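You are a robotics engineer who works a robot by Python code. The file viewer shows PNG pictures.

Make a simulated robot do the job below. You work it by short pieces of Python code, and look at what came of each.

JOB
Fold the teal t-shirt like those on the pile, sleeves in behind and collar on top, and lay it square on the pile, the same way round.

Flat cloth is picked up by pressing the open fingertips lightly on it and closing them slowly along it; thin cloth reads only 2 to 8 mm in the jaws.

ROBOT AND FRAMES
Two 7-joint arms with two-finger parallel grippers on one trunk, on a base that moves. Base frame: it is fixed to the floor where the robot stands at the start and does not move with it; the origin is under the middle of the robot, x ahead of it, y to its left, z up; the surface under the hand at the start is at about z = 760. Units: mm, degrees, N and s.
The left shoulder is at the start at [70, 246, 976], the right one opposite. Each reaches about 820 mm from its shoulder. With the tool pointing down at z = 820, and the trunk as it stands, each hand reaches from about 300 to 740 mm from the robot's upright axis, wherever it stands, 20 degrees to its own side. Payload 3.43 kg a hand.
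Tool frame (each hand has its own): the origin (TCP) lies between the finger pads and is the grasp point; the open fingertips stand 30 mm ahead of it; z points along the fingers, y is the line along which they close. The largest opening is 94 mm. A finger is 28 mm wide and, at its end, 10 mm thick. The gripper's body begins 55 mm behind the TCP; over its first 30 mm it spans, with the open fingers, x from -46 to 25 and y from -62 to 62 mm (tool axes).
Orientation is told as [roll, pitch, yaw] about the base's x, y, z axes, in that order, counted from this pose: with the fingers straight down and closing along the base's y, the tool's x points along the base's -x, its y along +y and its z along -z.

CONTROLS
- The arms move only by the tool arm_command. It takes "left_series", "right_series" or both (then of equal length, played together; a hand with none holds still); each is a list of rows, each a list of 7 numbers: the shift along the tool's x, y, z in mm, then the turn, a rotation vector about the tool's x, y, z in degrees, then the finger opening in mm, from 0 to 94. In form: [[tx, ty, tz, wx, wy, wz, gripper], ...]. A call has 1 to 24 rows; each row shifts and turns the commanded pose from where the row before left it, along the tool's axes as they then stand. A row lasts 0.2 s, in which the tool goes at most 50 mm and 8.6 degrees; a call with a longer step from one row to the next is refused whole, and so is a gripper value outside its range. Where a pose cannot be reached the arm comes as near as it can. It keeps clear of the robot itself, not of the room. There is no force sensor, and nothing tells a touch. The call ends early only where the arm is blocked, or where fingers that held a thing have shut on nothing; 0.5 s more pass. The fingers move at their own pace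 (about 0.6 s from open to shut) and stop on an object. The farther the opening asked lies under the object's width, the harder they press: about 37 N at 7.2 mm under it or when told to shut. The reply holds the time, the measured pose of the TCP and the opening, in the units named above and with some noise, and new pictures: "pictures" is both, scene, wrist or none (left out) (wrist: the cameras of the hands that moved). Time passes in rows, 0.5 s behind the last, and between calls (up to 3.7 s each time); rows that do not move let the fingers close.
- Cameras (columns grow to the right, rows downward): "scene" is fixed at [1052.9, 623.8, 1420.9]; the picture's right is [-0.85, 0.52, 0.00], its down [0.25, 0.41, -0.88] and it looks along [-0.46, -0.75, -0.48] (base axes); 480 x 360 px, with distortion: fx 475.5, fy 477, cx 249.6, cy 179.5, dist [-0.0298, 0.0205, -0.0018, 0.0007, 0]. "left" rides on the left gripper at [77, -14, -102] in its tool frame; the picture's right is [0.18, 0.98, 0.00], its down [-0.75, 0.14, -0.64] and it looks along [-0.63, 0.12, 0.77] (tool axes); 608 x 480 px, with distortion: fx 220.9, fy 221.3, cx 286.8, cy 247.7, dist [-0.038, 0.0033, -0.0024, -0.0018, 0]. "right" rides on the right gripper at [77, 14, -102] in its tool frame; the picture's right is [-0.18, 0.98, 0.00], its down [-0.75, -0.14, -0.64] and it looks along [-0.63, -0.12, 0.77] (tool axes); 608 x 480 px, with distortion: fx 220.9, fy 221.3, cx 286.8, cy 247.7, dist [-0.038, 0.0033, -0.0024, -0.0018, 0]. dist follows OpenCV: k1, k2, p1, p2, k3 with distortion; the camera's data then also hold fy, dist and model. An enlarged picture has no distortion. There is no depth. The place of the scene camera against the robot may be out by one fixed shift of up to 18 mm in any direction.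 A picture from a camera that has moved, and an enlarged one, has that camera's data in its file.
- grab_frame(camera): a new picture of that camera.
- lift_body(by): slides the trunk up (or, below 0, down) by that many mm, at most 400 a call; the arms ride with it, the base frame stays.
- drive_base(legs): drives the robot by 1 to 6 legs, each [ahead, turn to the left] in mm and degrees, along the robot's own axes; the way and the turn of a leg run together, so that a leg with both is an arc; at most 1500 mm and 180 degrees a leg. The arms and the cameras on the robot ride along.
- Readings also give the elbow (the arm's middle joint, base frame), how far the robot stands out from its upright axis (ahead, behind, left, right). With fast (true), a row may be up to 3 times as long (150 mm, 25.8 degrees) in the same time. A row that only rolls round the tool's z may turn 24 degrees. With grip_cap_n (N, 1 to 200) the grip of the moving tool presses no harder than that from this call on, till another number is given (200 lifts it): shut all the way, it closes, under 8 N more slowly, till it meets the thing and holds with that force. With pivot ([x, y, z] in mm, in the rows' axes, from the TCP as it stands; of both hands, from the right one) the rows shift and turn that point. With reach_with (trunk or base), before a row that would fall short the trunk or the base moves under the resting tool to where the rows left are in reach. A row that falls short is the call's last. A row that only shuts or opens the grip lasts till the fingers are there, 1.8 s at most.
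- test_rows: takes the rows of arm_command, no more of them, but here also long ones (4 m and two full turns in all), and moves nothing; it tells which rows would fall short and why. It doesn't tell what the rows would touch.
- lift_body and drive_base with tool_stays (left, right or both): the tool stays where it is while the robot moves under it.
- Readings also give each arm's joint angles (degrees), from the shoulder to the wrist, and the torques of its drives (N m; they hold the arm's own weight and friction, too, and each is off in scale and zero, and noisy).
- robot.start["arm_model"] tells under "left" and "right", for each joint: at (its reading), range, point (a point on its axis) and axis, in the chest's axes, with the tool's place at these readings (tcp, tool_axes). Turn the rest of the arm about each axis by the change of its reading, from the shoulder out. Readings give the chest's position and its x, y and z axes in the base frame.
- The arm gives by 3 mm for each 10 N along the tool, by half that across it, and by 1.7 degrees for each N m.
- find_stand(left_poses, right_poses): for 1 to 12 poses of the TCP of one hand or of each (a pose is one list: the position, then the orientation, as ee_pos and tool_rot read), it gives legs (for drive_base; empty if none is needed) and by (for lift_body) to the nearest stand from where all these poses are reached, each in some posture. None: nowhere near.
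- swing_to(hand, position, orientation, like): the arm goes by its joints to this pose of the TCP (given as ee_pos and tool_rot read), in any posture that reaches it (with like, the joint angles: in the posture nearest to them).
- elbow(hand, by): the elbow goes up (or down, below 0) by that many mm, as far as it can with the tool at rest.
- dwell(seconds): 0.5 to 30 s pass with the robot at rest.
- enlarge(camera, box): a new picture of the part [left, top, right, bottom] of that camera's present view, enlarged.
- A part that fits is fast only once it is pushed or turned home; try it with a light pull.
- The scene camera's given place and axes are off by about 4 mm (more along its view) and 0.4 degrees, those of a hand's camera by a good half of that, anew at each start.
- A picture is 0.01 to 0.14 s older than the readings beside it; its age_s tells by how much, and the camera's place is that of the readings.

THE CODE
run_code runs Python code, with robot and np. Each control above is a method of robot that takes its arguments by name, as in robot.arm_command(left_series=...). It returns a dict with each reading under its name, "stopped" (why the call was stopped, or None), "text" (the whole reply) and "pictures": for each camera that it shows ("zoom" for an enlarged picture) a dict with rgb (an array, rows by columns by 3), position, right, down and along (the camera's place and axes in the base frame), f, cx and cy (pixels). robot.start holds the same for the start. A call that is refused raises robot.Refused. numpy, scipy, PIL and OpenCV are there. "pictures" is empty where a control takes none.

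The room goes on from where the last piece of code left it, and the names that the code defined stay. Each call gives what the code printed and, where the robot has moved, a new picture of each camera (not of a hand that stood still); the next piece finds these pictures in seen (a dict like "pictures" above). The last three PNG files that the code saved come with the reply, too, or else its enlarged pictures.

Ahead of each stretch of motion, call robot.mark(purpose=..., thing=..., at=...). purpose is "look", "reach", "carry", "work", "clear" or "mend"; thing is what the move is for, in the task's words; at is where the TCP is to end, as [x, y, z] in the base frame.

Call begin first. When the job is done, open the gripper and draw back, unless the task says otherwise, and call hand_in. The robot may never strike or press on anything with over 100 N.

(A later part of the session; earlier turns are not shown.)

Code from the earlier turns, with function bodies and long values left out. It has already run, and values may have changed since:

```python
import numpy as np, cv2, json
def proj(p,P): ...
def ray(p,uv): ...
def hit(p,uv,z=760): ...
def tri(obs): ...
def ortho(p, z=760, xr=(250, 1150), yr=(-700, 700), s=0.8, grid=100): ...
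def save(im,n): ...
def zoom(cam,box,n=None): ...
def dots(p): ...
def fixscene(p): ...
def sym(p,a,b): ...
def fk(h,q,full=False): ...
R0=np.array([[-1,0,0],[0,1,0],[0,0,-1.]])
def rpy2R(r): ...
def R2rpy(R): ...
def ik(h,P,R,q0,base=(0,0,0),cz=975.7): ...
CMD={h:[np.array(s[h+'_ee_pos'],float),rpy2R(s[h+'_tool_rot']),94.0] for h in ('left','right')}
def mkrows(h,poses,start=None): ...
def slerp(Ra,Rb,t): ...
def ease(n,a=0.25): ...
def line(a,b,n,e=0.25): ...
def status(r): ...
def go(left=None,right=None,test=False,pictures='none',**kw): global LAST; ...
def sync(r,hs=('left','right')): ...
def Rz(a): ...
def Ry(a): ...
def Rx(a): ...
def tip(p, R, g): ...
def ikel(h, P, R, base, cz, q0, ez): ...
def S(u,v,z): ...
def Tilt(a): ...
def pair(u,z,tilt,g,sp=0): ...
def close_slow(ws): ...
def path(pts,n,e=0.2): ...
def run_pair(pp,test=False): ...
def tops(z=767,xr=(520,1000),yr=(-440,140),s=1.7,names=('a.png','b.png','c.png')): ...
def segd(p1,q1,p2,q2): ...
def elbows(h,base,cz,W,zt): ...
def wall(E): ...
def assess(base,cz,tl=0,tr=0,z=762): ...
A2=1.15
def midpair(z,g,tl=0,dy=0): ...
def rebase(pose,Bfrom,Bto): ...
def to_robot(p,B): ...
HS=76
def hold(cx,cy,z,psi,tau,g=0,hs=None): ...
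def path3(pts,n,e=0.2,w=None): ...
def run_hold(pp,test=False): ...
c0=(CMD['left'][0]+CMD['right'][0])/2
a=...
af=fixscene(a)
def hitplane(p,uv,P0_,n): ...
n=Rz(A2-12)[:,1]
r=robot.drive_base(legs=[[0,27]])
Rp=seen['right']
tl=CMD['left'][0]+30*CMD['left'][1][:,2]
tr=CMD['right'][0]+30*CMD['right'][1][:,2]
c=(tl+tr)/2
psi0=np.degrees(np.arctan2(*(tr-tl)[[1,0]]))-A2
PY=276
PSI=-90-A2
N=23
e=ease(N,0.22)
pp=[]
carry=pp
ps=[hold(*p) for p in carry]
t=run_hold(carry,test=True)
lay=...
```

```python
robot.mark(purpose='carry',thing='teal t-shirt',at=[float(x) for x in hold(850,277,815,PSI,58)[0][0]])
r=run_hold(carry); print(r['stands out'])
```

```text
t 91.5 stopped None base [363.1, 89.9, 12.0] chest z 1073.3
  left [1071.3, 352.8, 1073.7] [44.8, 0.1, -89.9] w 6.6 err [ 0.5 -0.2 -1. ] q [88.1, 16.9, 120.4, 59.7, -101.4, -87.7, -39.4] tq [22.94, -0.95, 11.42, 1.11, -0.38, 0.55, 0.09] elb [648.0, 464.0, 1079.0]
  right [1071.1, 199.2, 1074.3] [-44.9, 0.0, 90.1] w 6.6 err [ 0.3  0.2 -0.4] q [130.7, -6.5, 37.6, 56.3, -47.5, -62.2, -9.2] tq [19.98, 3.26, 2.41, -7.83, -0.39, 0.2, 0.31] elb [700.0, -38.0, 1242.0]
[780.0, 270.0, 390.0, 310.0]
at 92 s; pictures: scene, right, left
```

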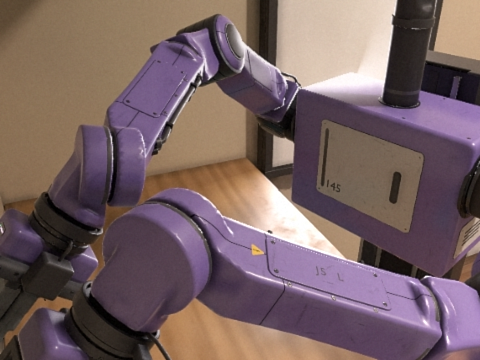

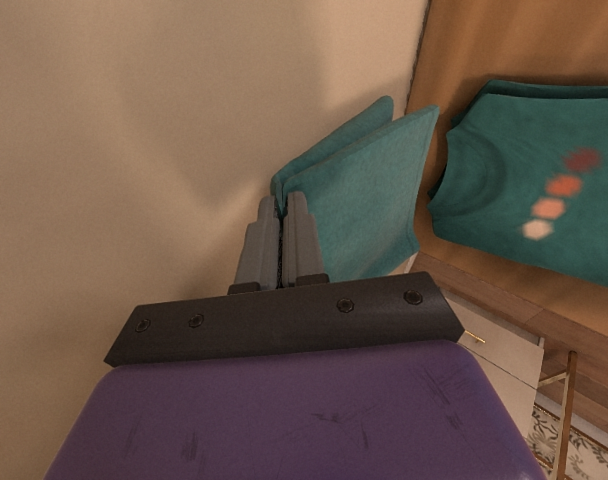

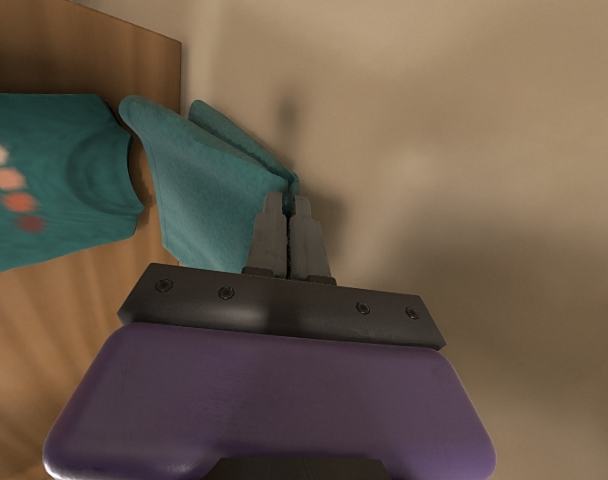

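```python
Lc=seen['left'];Rc=seen['right']
print('hem right',tri([(Rc,(437,107)),(Lc,(167,254))]))
print('hem left',tri([(Rc,(417,252)),(Lc,(122,101))]))
print('pile collar tip right',tri([(Rc,(447,132)),(Lc,(144,209))]))
print('pile collar tip left',tri([(Rc,(428,206)),(Lc,(131,136))]))
print('dots',tri([(Rc,(582,161)),(Lc,(29,224))]),tri([(Rc,(563,187)),(Lc,(17,202))]))
print('left shoulder',tri([(Rc,(435,234)),(Lc,(97,95))]),'right shoulder',tri([(Rc,(483,94)),(Lc,(134,235))]))
save(np.hstack([ortho(Lc,z=797,xr=(800,1150),yr=(150,410),s=2.2,grid=50),ortho(Rc,z=797,xr=(800,1150),yr=(150,410),s=2.2,grid=50)]),'z2.png')
```

```text
hem right (array([1067.3263967 ,  178.39071227,  860.19034525]), [array([-0.3,  0. ]), array([-0.2,  0. ])])
hem left (array([1057.80589583,  375.98236517,  847.59817205]), [array([-0.8, -0.2]), array([-1.5, -0.1])])
pile collar tip right (array([1068.42690734,  220.40161856,  791.84987682]), [array([ 0.4, -0. ]), array([ 0.3, -0. ])])
pile collar tip left (array([1071.64978832,  327.36682145,  793.40721431]), [array([-1.1, -0.1]), array([-1.4, -0. ])])
dots (array([943.00855189, 238.79970006, 797.24248225]), [array([-0.6, -0.1]), array([-0.5,  0.1])]) (array([944.6572647 , 267.14163971, 796.38247581]), [array([-0.3, -0.1]), array([-0.4,  0. ])])
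left shoulder (array([1048.78884922,  371.42289838,  796.87350402]), [array([0.2, 0. ]), array([ 0.3, -0. ])]) right shoulder (array([1043.12403614,  180.26471434,  793.75569482]), [array([-1.1,  0.1]), array([-0.7,  0.1])])
at 92 s; pictures: z2.png
```

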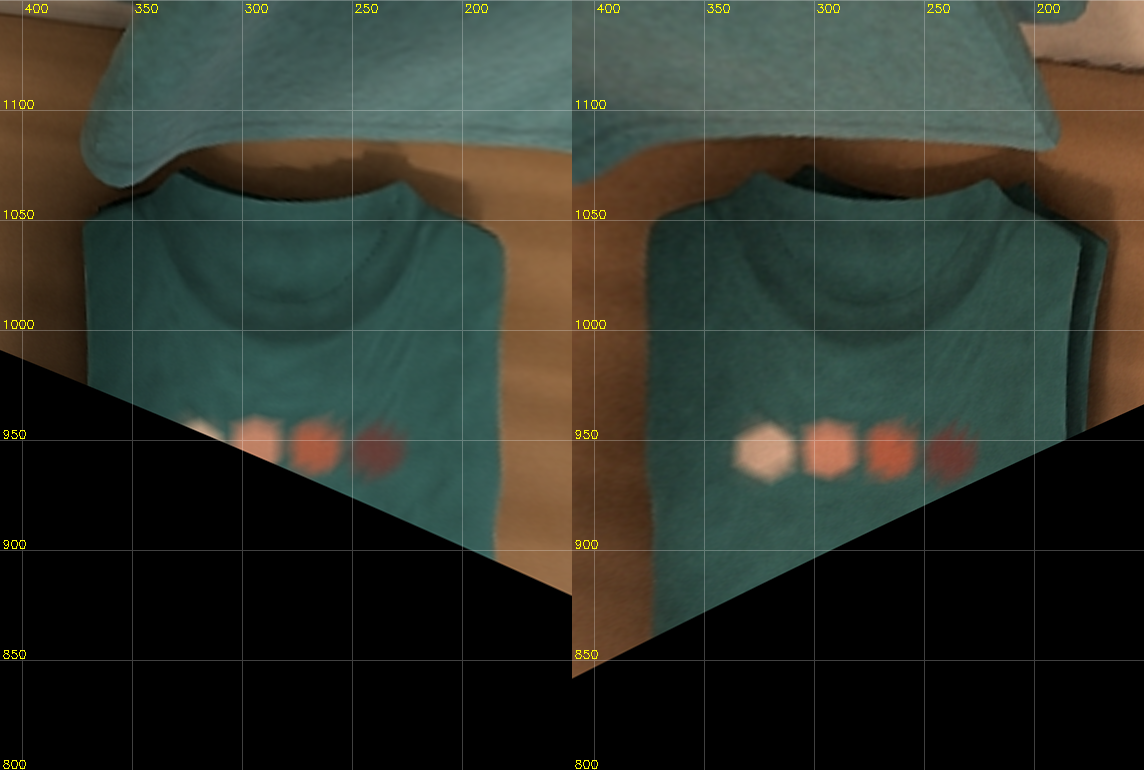

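```python
PY=277
lay=path3([carry[-1],(1093,PY,1005,PSI,45,0,77),(1085,PY,991,PSI,45,0,77),(1045,PY,975,PSI,46,0,77),(945,PY,897,PSI,52,0,77),(851,PY,816,PSI,58,0,77)],24,0.12)
t=run_hold(lay,test=True)
if 'every row' in t['text']:
    robot.mark(purpose='carry',thing='teal t-shirt, onto the pile',at=[float(x) for x in hold(*lay[-1])[0][0]])
    r=run_hold(lay); print(r['stands out'])
```

```text
every row is in reach
t 97.5 stopped None base [363.1, 89.9, 12.0] chest z 1075.3
  left [825.7, 353.5, 831.8] [57.8, 0.1, -90.0] w 6.6 err [ 0.1 -0.5 -0.1] q [43.8, 61.7, 109.8, 130.7, -154.5, -68.7, 0.5] tq [10.51, 1.65, 11.26, 2.14, -0.67, -0.11, 0.11] elb [449.0, 608.0, 965.0]
  right [825.7, 200.3, 831.9] [-58.0, 0.0, 90.2] w 6.6 err [0.1 0.3 0. ] q [119.3, -11.6, 46.2, 110.5, -96.7, -90.9, 81.8] tq [13.31, 2.68, 4.39, -3.43, -0.11, -0.7, 0.24] elb [716.0, -5.0, 1194.0]
[540.0, 270.0, 560.0, 310.0]
at 98 s; pictures: scene, right, left
```

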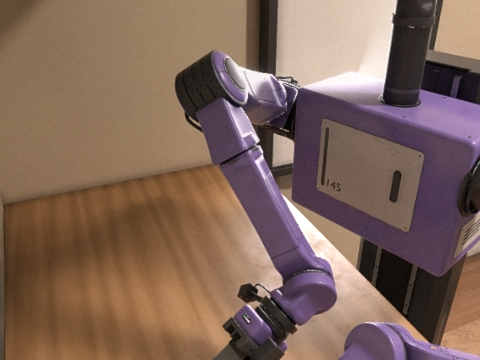

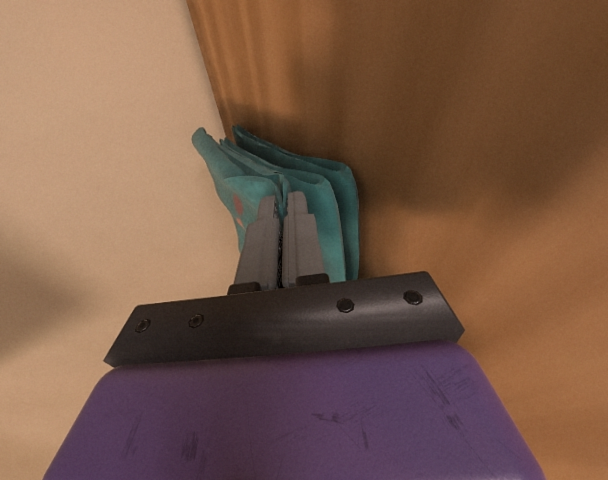

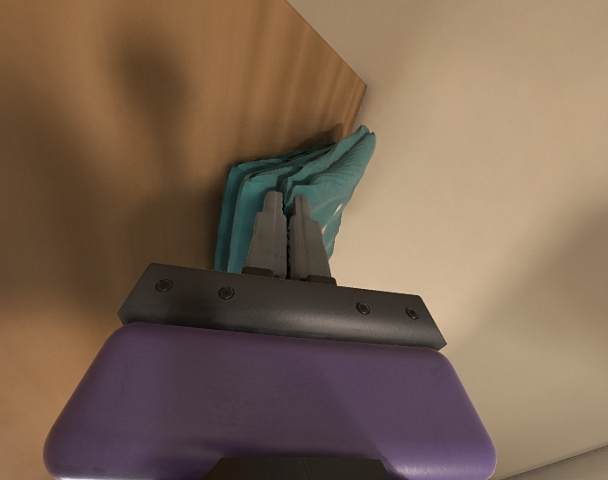

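```python
zr_=zoom('right',[175,105,385,271],'z1.png'); zl_=zoom('left',[195,105,405,271],'z2.png')
```

```text
at 99 s; pictures: z1.png, z2.png
```

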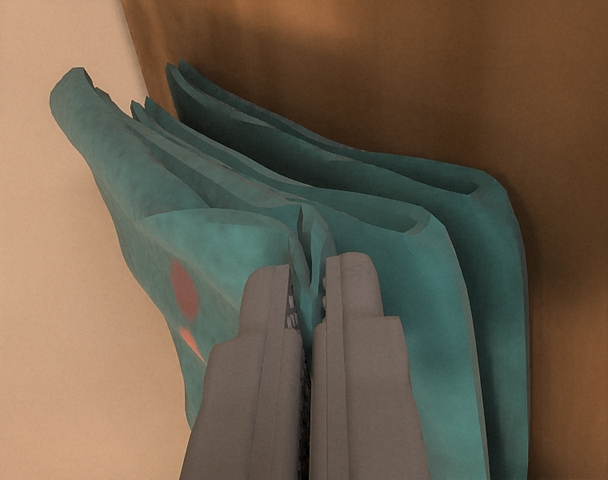

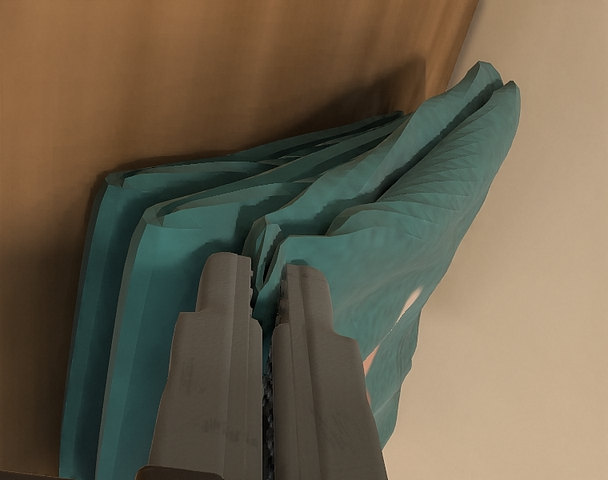

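```python
X=np.array([1,0,0.])
for nm,p,uv in [('L hem',zl_,(485,63)),('L shoulder',zl_,(512,83)),('L pile low',zl_,(402,112)),('R shoulder',zr_,(72,70)),('R shoulder top',zr_,(52,95)),('R hem?',zr_,(100,90)),('R pile top',zr_,(135,102)),('R pile top2',zr_,(149,98)),('R pile low',zr_,(183,62))]:
    print(nm,[hitplane(p,uv,np.array([x,0,0.]),X).round(0) for x in (1020,1040,1060)])
print(zl_['position'],zr_['position'])
print('near-left pile',hit(zl_,(152,208),790).round(0),'near-right',hit(zr_,(432,212),790).round(0))
```

```text
L hem [array([1020.,  395.,  806.]), array([1040.,  392.,  801.]), array([1060.,  390.,  797.])]
L shoulder [array([1020.,  391.,  819.]), array([1040.,  388.,  815.]), array([1060.,  385.,  811.])]
L pile low [array([1020.,  368.,  779.]), array([1040.,  364.,  772.]), array([1060.,  360.,  766.])]
R shoulder [array([1020.,  159.,  820.]), array([1040.,  161.,  816.]), array([1060.,  164.,  812.])]
R shoulder top [array([1020.,  165.,  831.]), array([1040.,  168.,  828.]), array([1060.,  171.,  825.])]
R hem? [array([1020.,  168.,  812.]), array([1040.,  171.,  808.]), array([1060.,  174.,  804.])]
R pile top [array([1020.,  176.,  800.]), array([1040.,  180.,  795.]), array([1060.,  184.,  790.])]
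R pile top2 [array([1020.,  176.,  794.]), array([1040.,  180.,  788.]), array([1060.,  184.,  783.])]
R pile low [array([1020.,  168.,  775.]), array([1040.,  171.,  768.]), array([1060.,  174.,  761.])]
[732.1 430.5 873.9] [732.7 122.4 874.6]
near-left pile [838. 373. 790.] near-right [842. 182. 790.]
at 99 s; pictures: none, as the robot has not moved
```

```python
rel=[(851,PY,816.5,PSI,58,15,77),(850,PY,817,PSI,58,24,77),(845,PY,818,PSI,58,28,77),(836,PY,819,PSI,58,28,77),(825,PY,821,PSI,58,28,77),(812,PY,824,PSI,58,28,77),(800,PY,832,PSI,57,32,77)]
up=list(path3([(800,PY,832,PSI,57,32,77),(792,PY,865,PSI,50,42,80),(810,PY,930,PSI,36,56,92),(840,PY,975,PSI,26,70,105)],9,0.25))
t=run_hold(rel+up,test=True)
if 'every row' in t['text']:
    robot.mark(purpose='clear',thing='teal t-shirt',at=[float(x) for x in hold(*up[-1])[0][0]])
    r=run_hold(rel+up); print(r['stands out'])
```

```text
every row is in reach
t 102.5 stopped None base [363.0, 89.9, 12.0] chest z 1074.6
  left [827.7, 381.8, 1002.0] [25.9, 0.0, -90.0] w 68.9 err [ 0.9 -0.2  0. ] q [78.8, 54.4, 119.3, 117.3, -68.3, -114.3, -6.5] tq [15.61, -0.48, 13.67, -1.95, -0.1, 0.18, 0.06] elb [521.0, 601.0, 1052.0]
  right [827.2, 171.5, 1001.7] [-26.2, -0.2, 90.2] w 68.6 err [ 0.4 -0.5 -0.3] q [125.3, 20.5, 73.1, 109.0, -57.4, -95.0, 35.8] tq [14.79, 0.47, 7.09, -4.93, -0.25, -0.27, 0.27] elb [729.0, -160.0, 1230.0]
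[570.0, 270.0, 540.0, 380.0]
at 103 s; pictures: scene, right, left
```

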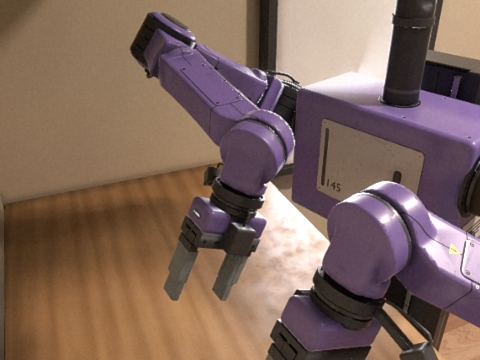

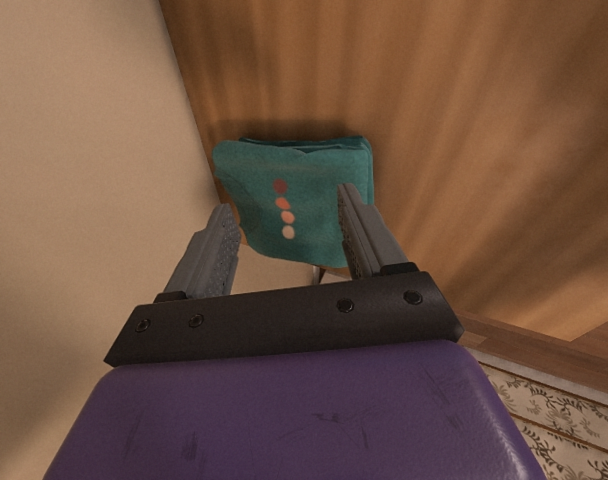

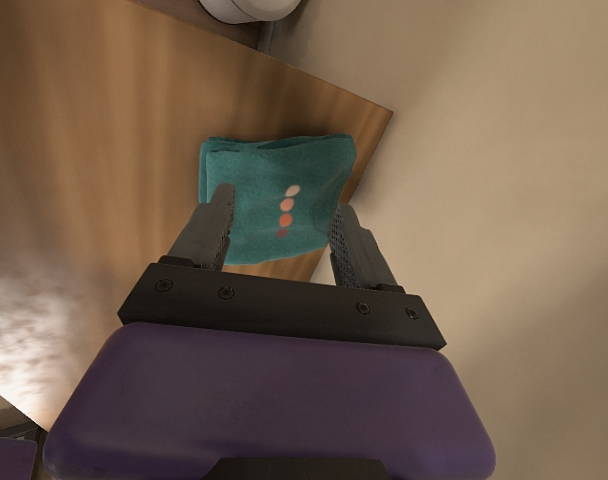

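```python
zr_=zoom('right',[195,120,395,278],'z1.png'); zl_=zoom('left',[180,120,380,278],'z2.png')
save(np.hstack([ortho(zl_,z=820,xr=(790,1130),yr=(130,420),s=2.1,grid=50),ortho(zr_,z=820,xr=(790,1130),yr=(130,420),s=2.1,grid=50)]),'z3.png')
```

```text
at 103 s; pictures: z1.png, z2.png, z3.png
```

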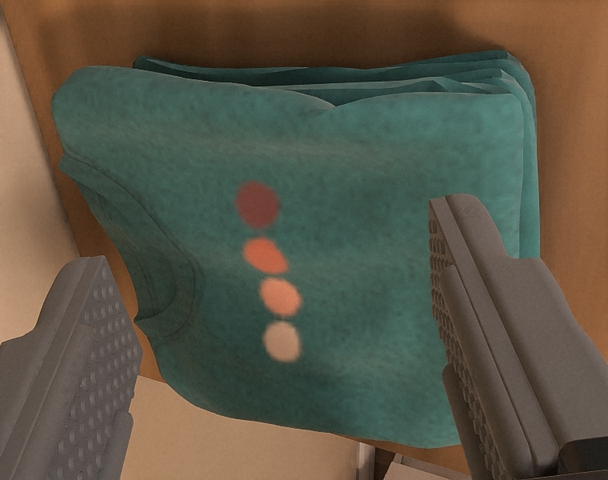

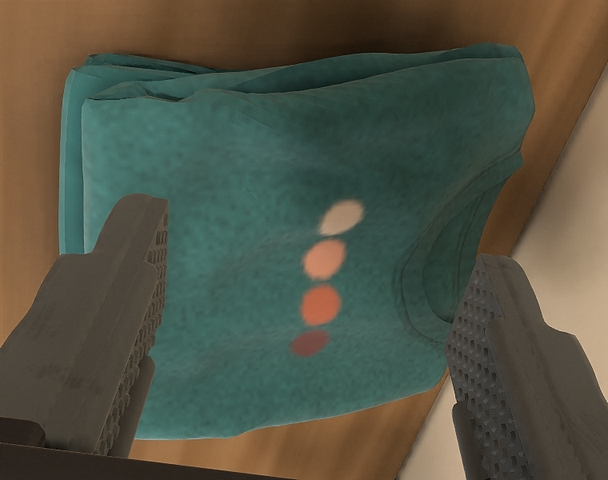

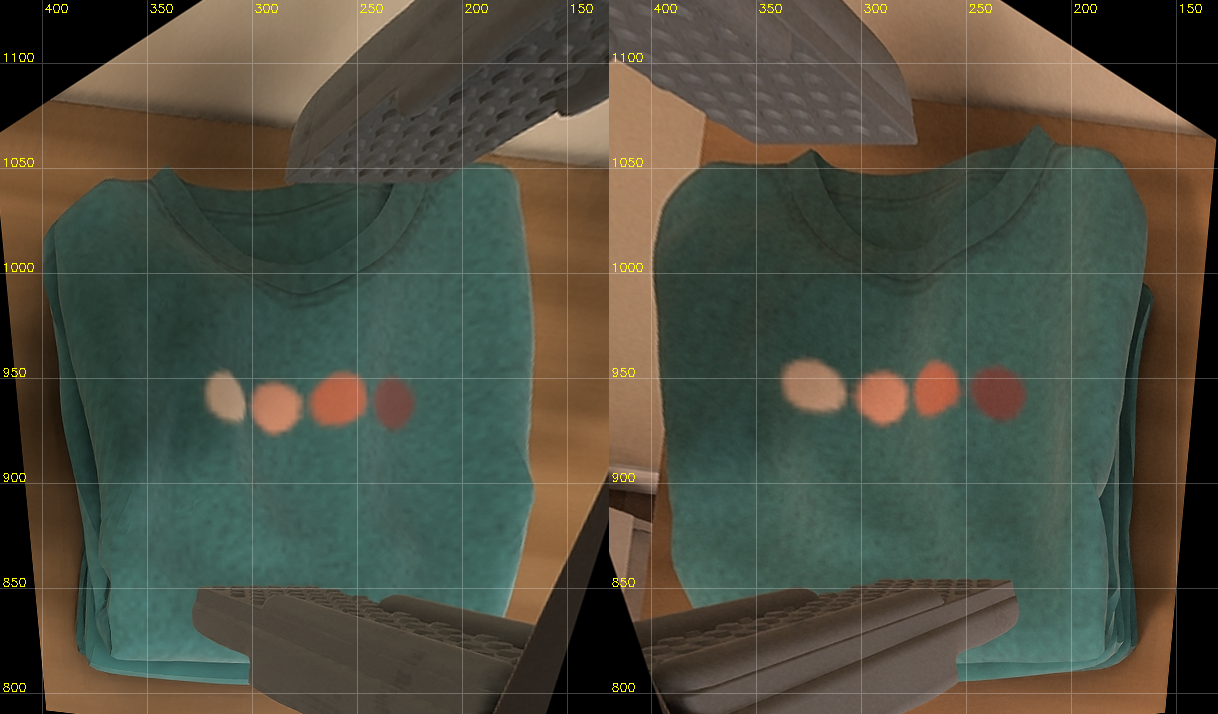

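```python
for nm,r_,l_ in [('dot dark',(257,205),(309,343)),('dot2',(265,255),(321,305)),('dot3',(280,297),(324,259)),('dot light',(282,342),(341,217)),('collar tip L',(135,322),(523,160)),('front neck',(193,280),(404,285)),('pleat R',(335,107),(243,433))]:
    X_,e_=tri([(zr_,r_),(zl_,l_)]); print(nm,X_.round(0),e_)
# side outlines: intersect the near silhouette of one camera with the far silhouette of the other in planes x=const
def outline(p,pts):
    return np.array([ray(p,uv) for uv in pts]),p['position']
def cross(pa,A,pb,B,xs):
    for x in xs:
        best=None
        for z in np.arange(795,840,1.):
            a=np.array([hit(pa,uv,z) for uv in A]); b=np.array([hit(pb,uv,z) for uv in B])
            ia=np.argsort(a[:,0]); ib=np.argsort(b[:,0])
            ya=np.interp(x,a[ia,0],a[ia,1]); yb=np.interp(x,b[ib,0],b[ib,1])
            if best is None or abs(ya-yb)<best[0]: best=(abs(ya-yb),(ya+yb)/2,z)
        print('  x',x,'y',round(best[1]),'z',best[2],'res',round(best[0],1))
print('left edge')
cross(zl_,[(88,100),(150,96),(205,90),(280,91),(350,81),(430,64),(480,58),(518,57)],zr_,[(440,448),(400,446),(350,438),(300,429),(250,421),(200,407),(170,387)],[850,900,950,1000,1030])
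print('right edge')
cross(zr_,[(515,94),(440,92),(380,94),(335,105),(280,88),(200,80),(140,69),(95,66),(70,76)],zl_,[(137,438),(200,438),(240,434),(300,423),(360,408),(420,393),(435,386)],[850,900,950,1000,1030])
```

```text
dot dark [939. 233. 822.] [array([ 4. , -0.9]), array([3.4, 0.7])]
dot2 [940. 261. 823.] [array([ 3.1, -0.7]), array([2.9, 0.6])]
dot3 [938. 289. 821.] [array([ 3.4, -0.7]), array([3.6, 0.8])]
dot light [939. 316. 827.] [array([ 3.5, -0.8]), array([4. , 0.9])]
collar tip L [1070.  335.  805.] [array([ 3.8, -1.3]), array([4.6, 1.5])]
front neck [985. 275. 833.] [array([ 2.4, -0.7]), array([2.4, 0.7])]
pleat R [892. 184. 833.] [array([-11.2,   2.3]), array([-8. , -0.9])]
left edge
  x 850 y 375 z 832.0 res 0.7
  x 900 y 379 z 833.0 res 0.7
  x 950 y 387 z 828.0 res 0.4
  x 1000 y 394 z 823.0 res 0.1
  x 1030 y 395 z 819.0 res 0.3
right edge
  x 850 y 181 z 824.0 res 0.4
  x 900 y 179 z 831.0 res 0.0
  x 950 y 172 z 825.0 res 0.3
  x 1000 y 167 z 817.0 res 0.5
  x 1030 y 167 z 816.0 res 0.5
at 103 s; pictures: none, as the robot has not moved
```

```python
e1=zoom('left',[270,122,366,180],'z1.png'); e2=zoom('right',[205,125,310,185],'z2.png')
```

```text
at 103 s; pictures: z1.png, z2.png
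```

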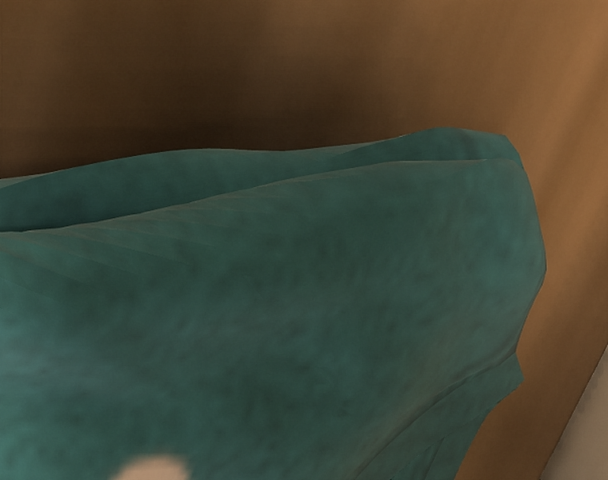

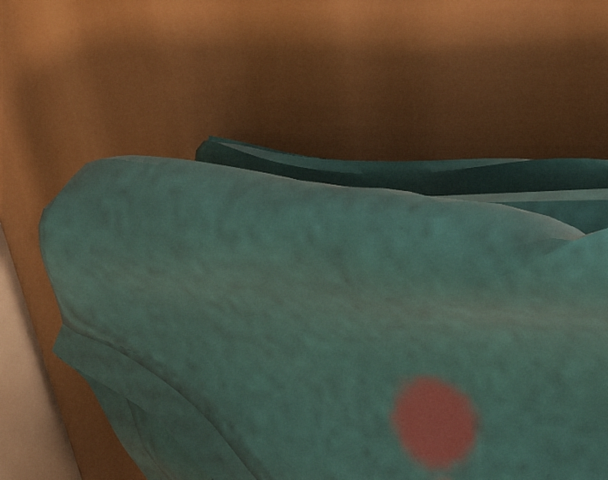

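```python
def pathN(pts,n,e=0.2):
    pts=np.array(pts,float); f=pts[:,[0,2,6]]; d=np.r_[0,np.cumsum(np.linalg.norm(np.diff(f,axis=0),axis=1))]
    t=ease(n,e)*d[-1]
    return np.stack([np.interp(t,d,pts[:,i]) for i in range(pts.shape[1])],1)
app=list(pathN([up[-1],(930,PY,925,PSI,17,64,132),(985,PY,860,PSI,11,60,146),(995,PY,820,PSI,10,60,148),(995,PY,787,PSI,10,60,144)],12,0.25))
push=[(995,PY,787,PSI,10,60,h) for h in (140,136,132,128,124,120,117,114.5)]
t=run_hold(app+push,test=True)
if 'every row' in t['text']:
    robot.mark(purpose='work',thing='teal t-shirt, square its sides on the pile',at=[float(x) for x in hold(*push[-1])[0][0]])
    r=run_hold(app+push); print(r['stands out'])
```

```text
every row is in reach
t 106.9 stopped None base [363.1, 89.9, 12.0] chest z 1078.3
  left [990.0, 392.4, 815.5] [9.7, 0.2, -90.0] w 59.8 err [ 0.2  0.9 -1. ] q [70.8, 19.5, 114.3, 54.4, -86.9, -101.1, -40.1] tq [22.18, -2.95, 10.41, 2.13, 0.96, 0.74, 0.05] elb [632.1, 472.0, 997.0]
  right [990.1, 161.5, 816.0] [-10.0, 0.0, 90.1] w 59.6 err [ 0.3 -1.  -0.5] q [92.2, 12.4, 72.4, 63.1, -65.0, -84.3, -2.0] tq [20.27, -2.22, 7.99, -2.26, 0.15, 0.4, 0.21] elb [774.0, -109.0, 1080.0]
[720.0, 270.0, 400.0, 360.0]
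at 107 s; pictures: scene, right, left
```

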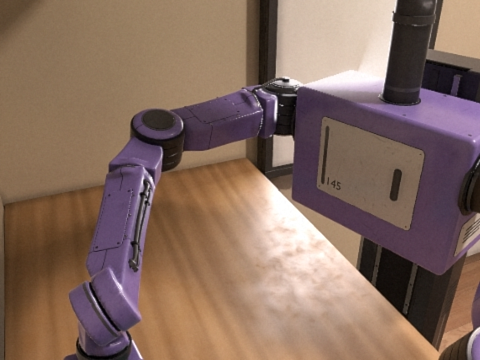

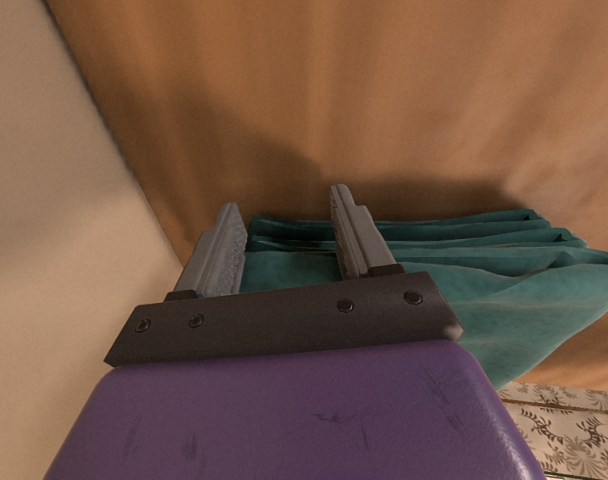

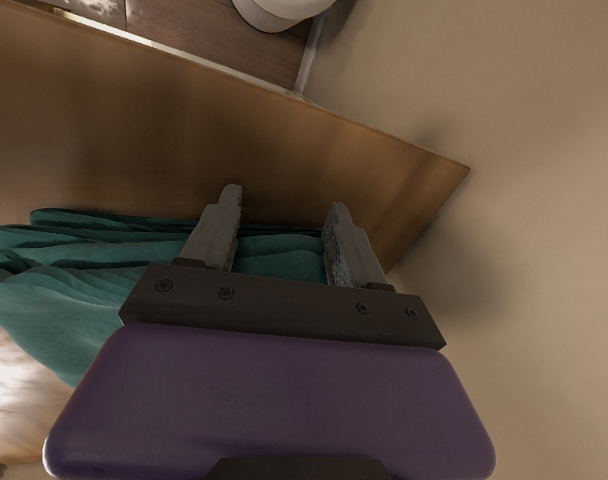

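```python
e1=zoom('left',[130,170,400,330],'z1.png'); e2=zoom('right',[180,170,450,330],'z2.png')
```

```text
at 107 s; pictures: z1.png, z2.png
```

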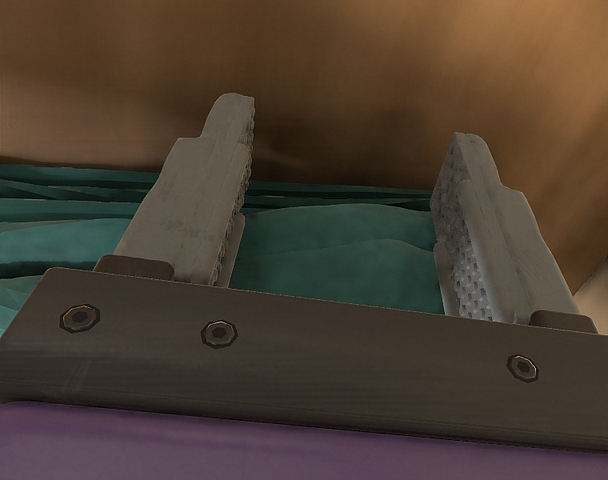

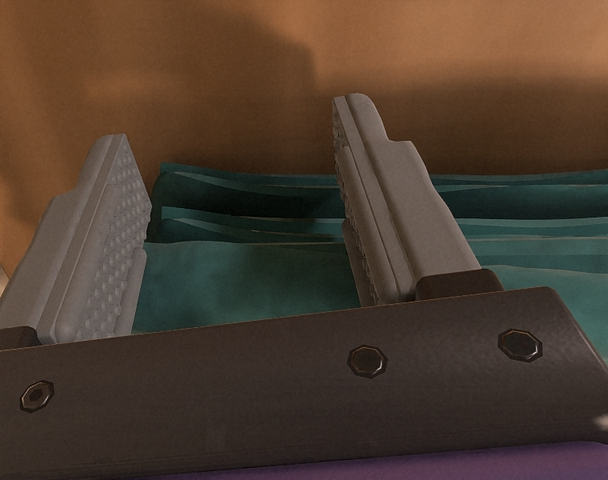

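```python
out=[(995,PY,787,PSI,10,60,h) for h in (118,124,132)]
out+=list(pathN([(995,PY,787,PSI,10,60,132),(993,PY,805,PSI,10,64,144),(975,PY,870,PSI,13,76,144),(910,PY,955,PSI,20,88,128),(870,PY,985,PSI,24,94,120)],11,0.22))
t=run_hold(out,test=True)
if 'every row' in t['text']:
    robot.mark(purpose='clear',thing='teal t-shirt',at=[float(x) for x in hold(*out[-1])[0][0]])
    r=run_hold(out)
    zr_=zoom('right',[190,110,400,276],'z1.png'); zl_=zoom('left',[175,110,385,276],'z2.png')
    save(np.hstack([ortho(zl_,z=822,xr=(790,1130),yr=(130,420),s=2.1,grid=50),ortho(zr_,z=822,xr=(790,1130),yr=(130,420),s=2.1,grid=50)]),'z3.png')
```

```text
every row is in reach
t 110.3 stopped None base [363.1, 89.9, 12.0] chest z 1075.5
  left [857.7, 396.8, 1012.2] [23.8, 0.3, -89.9] w 93.9 err [-0.1 -0.2 -0.2] q [80.3, 50.0, 119.6, 107.9, -66.6, -117.4, -10.3] tq [17.06, -0.69, 13.49, -1.7, -0.01, -0.04, 0.15] elb [541.0, 590.0, 1055.0]
  right [857.5, 156.8, 1012.1] [-23.9, -0.2, 90.2] w 93.7 err [-0.3 -0.2 -0.3] q [123.4, 23.7, 73.8, 104.6, -55.7, -96.5, 29.2] tq [15.25, 0.65, 7.73, -4.95, -0.2, -0.15, 0.26] elb [733.0, -175.0, 1221.0]
at 110 s; pictures: scene, right, left, z1.png, z2.png, z3.png
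```

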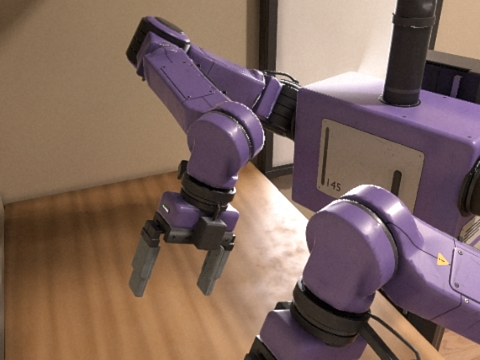

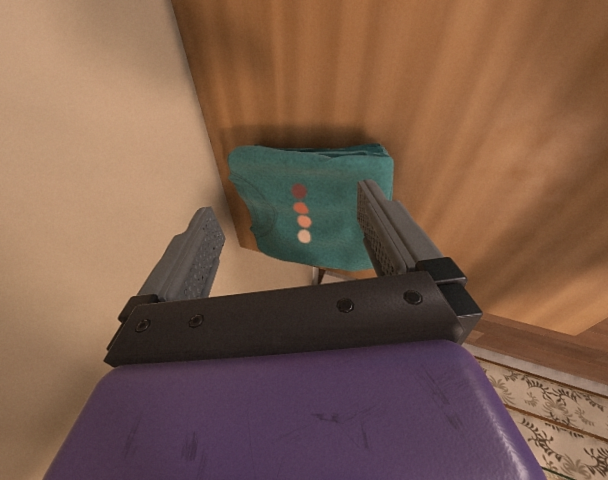

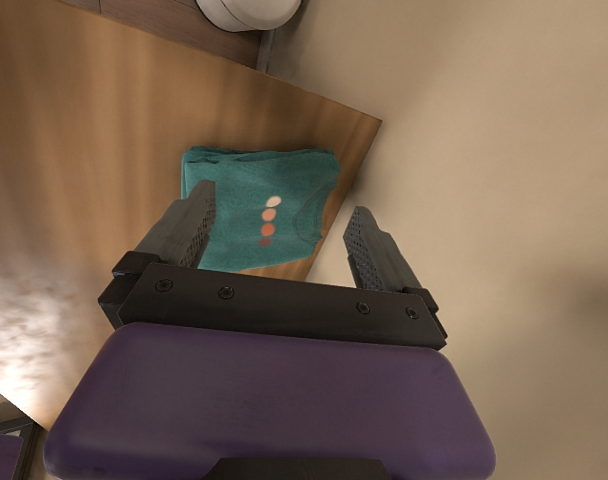

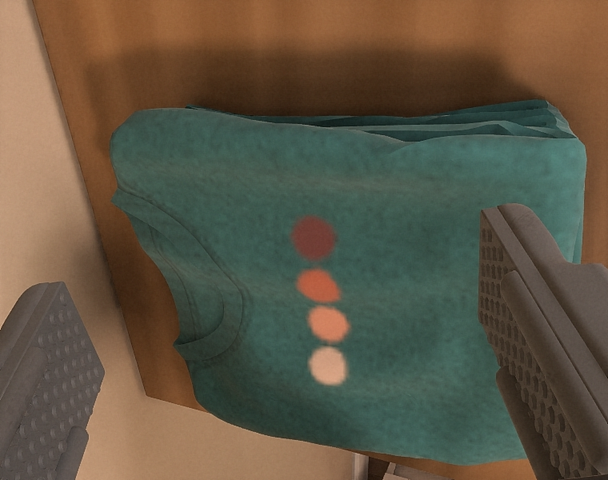

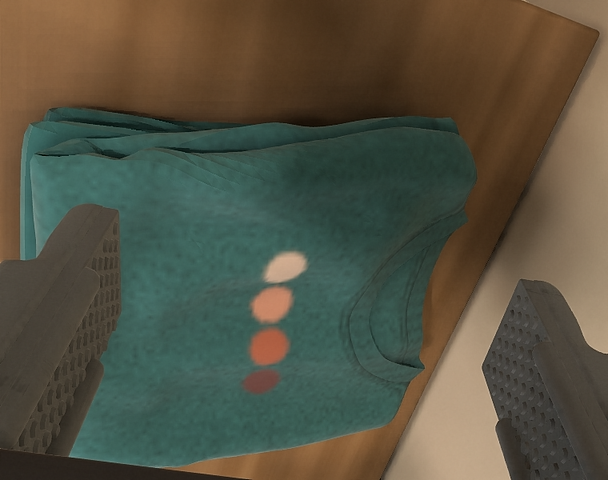

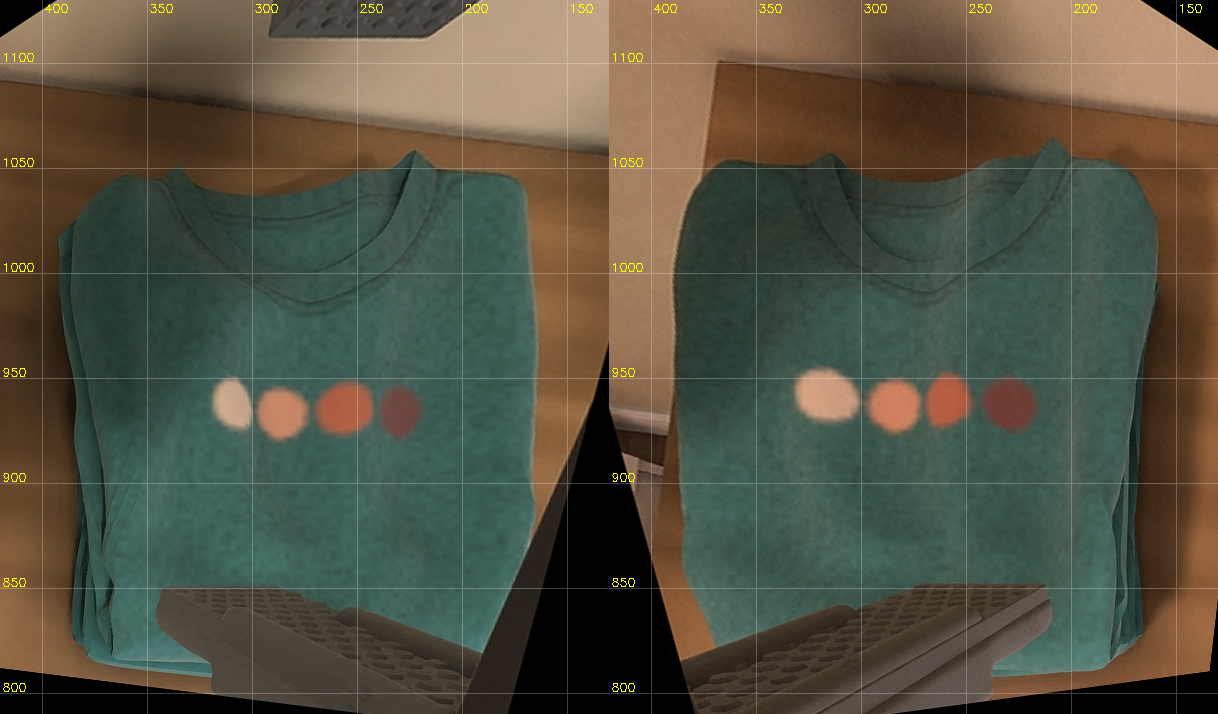

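```python
for nm,r_,l_ in [('dot dark',(314,239),(260,381)),('dot light',(328,366),(285,267)),('collar tip L',(174,345),(466,222)),('collar tip R',(113,203),(424,368))]:
    X_,e_=tri([(zr_,r_),(zl_,l_)]); print(nm,X_.round(0))
print('left edge')
cross(zl_,[(35,156),(120,156),(190,152),(260,150),(330,139),(400,128),(450,131)],zr_,[(520,458),(460,464),(400,457),(340,448),(280,437),(230,424),(200,404)],[880,950,1000,1030])
print('right edge')
cross(zr_,[(580,140),(500,137),(440,139),(400,142),(330,130),(260,120),(190,108),(140,110),(120,127)],zl_,[(75,457),(130,463),(180,465),(250,452),(320,440),(385,426),(398,412)],[880,950,1000,1030])
print('pile lower corner',hit(zr_,(545,101),770).round(0),hit(zl_,(52,109),770).round(0))
```

```text
dot dark [935. 229. 822.]
dot light [937. 312. 827.]
collar tip L [1067.  326.  807.]
collar tip R [1069.  214.  813.]
left edge
  x 880 y 374 z 833.0 res 0.1
  x 950 y 382 z 829.0 res 0.0
  x 1000 y 386 z 823.0 res 0.7
  x 1030 y 385 z 821.0 res 0.3
right edge
  x 880 y 177 z 831.0 res 0.1
  x 950 y 168 z 823.0 res 0.1
  x 1000 y 162 z 817.0 res 0.4
  x 1030 y 162 z 816.0 res 0.3
pile lower corner [833. 183. 770.] [831. 368. 770.]
at 110 s; pictures: none, as the robot has not moved
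```

Request:
hand_in()

```text
Handed in.
```

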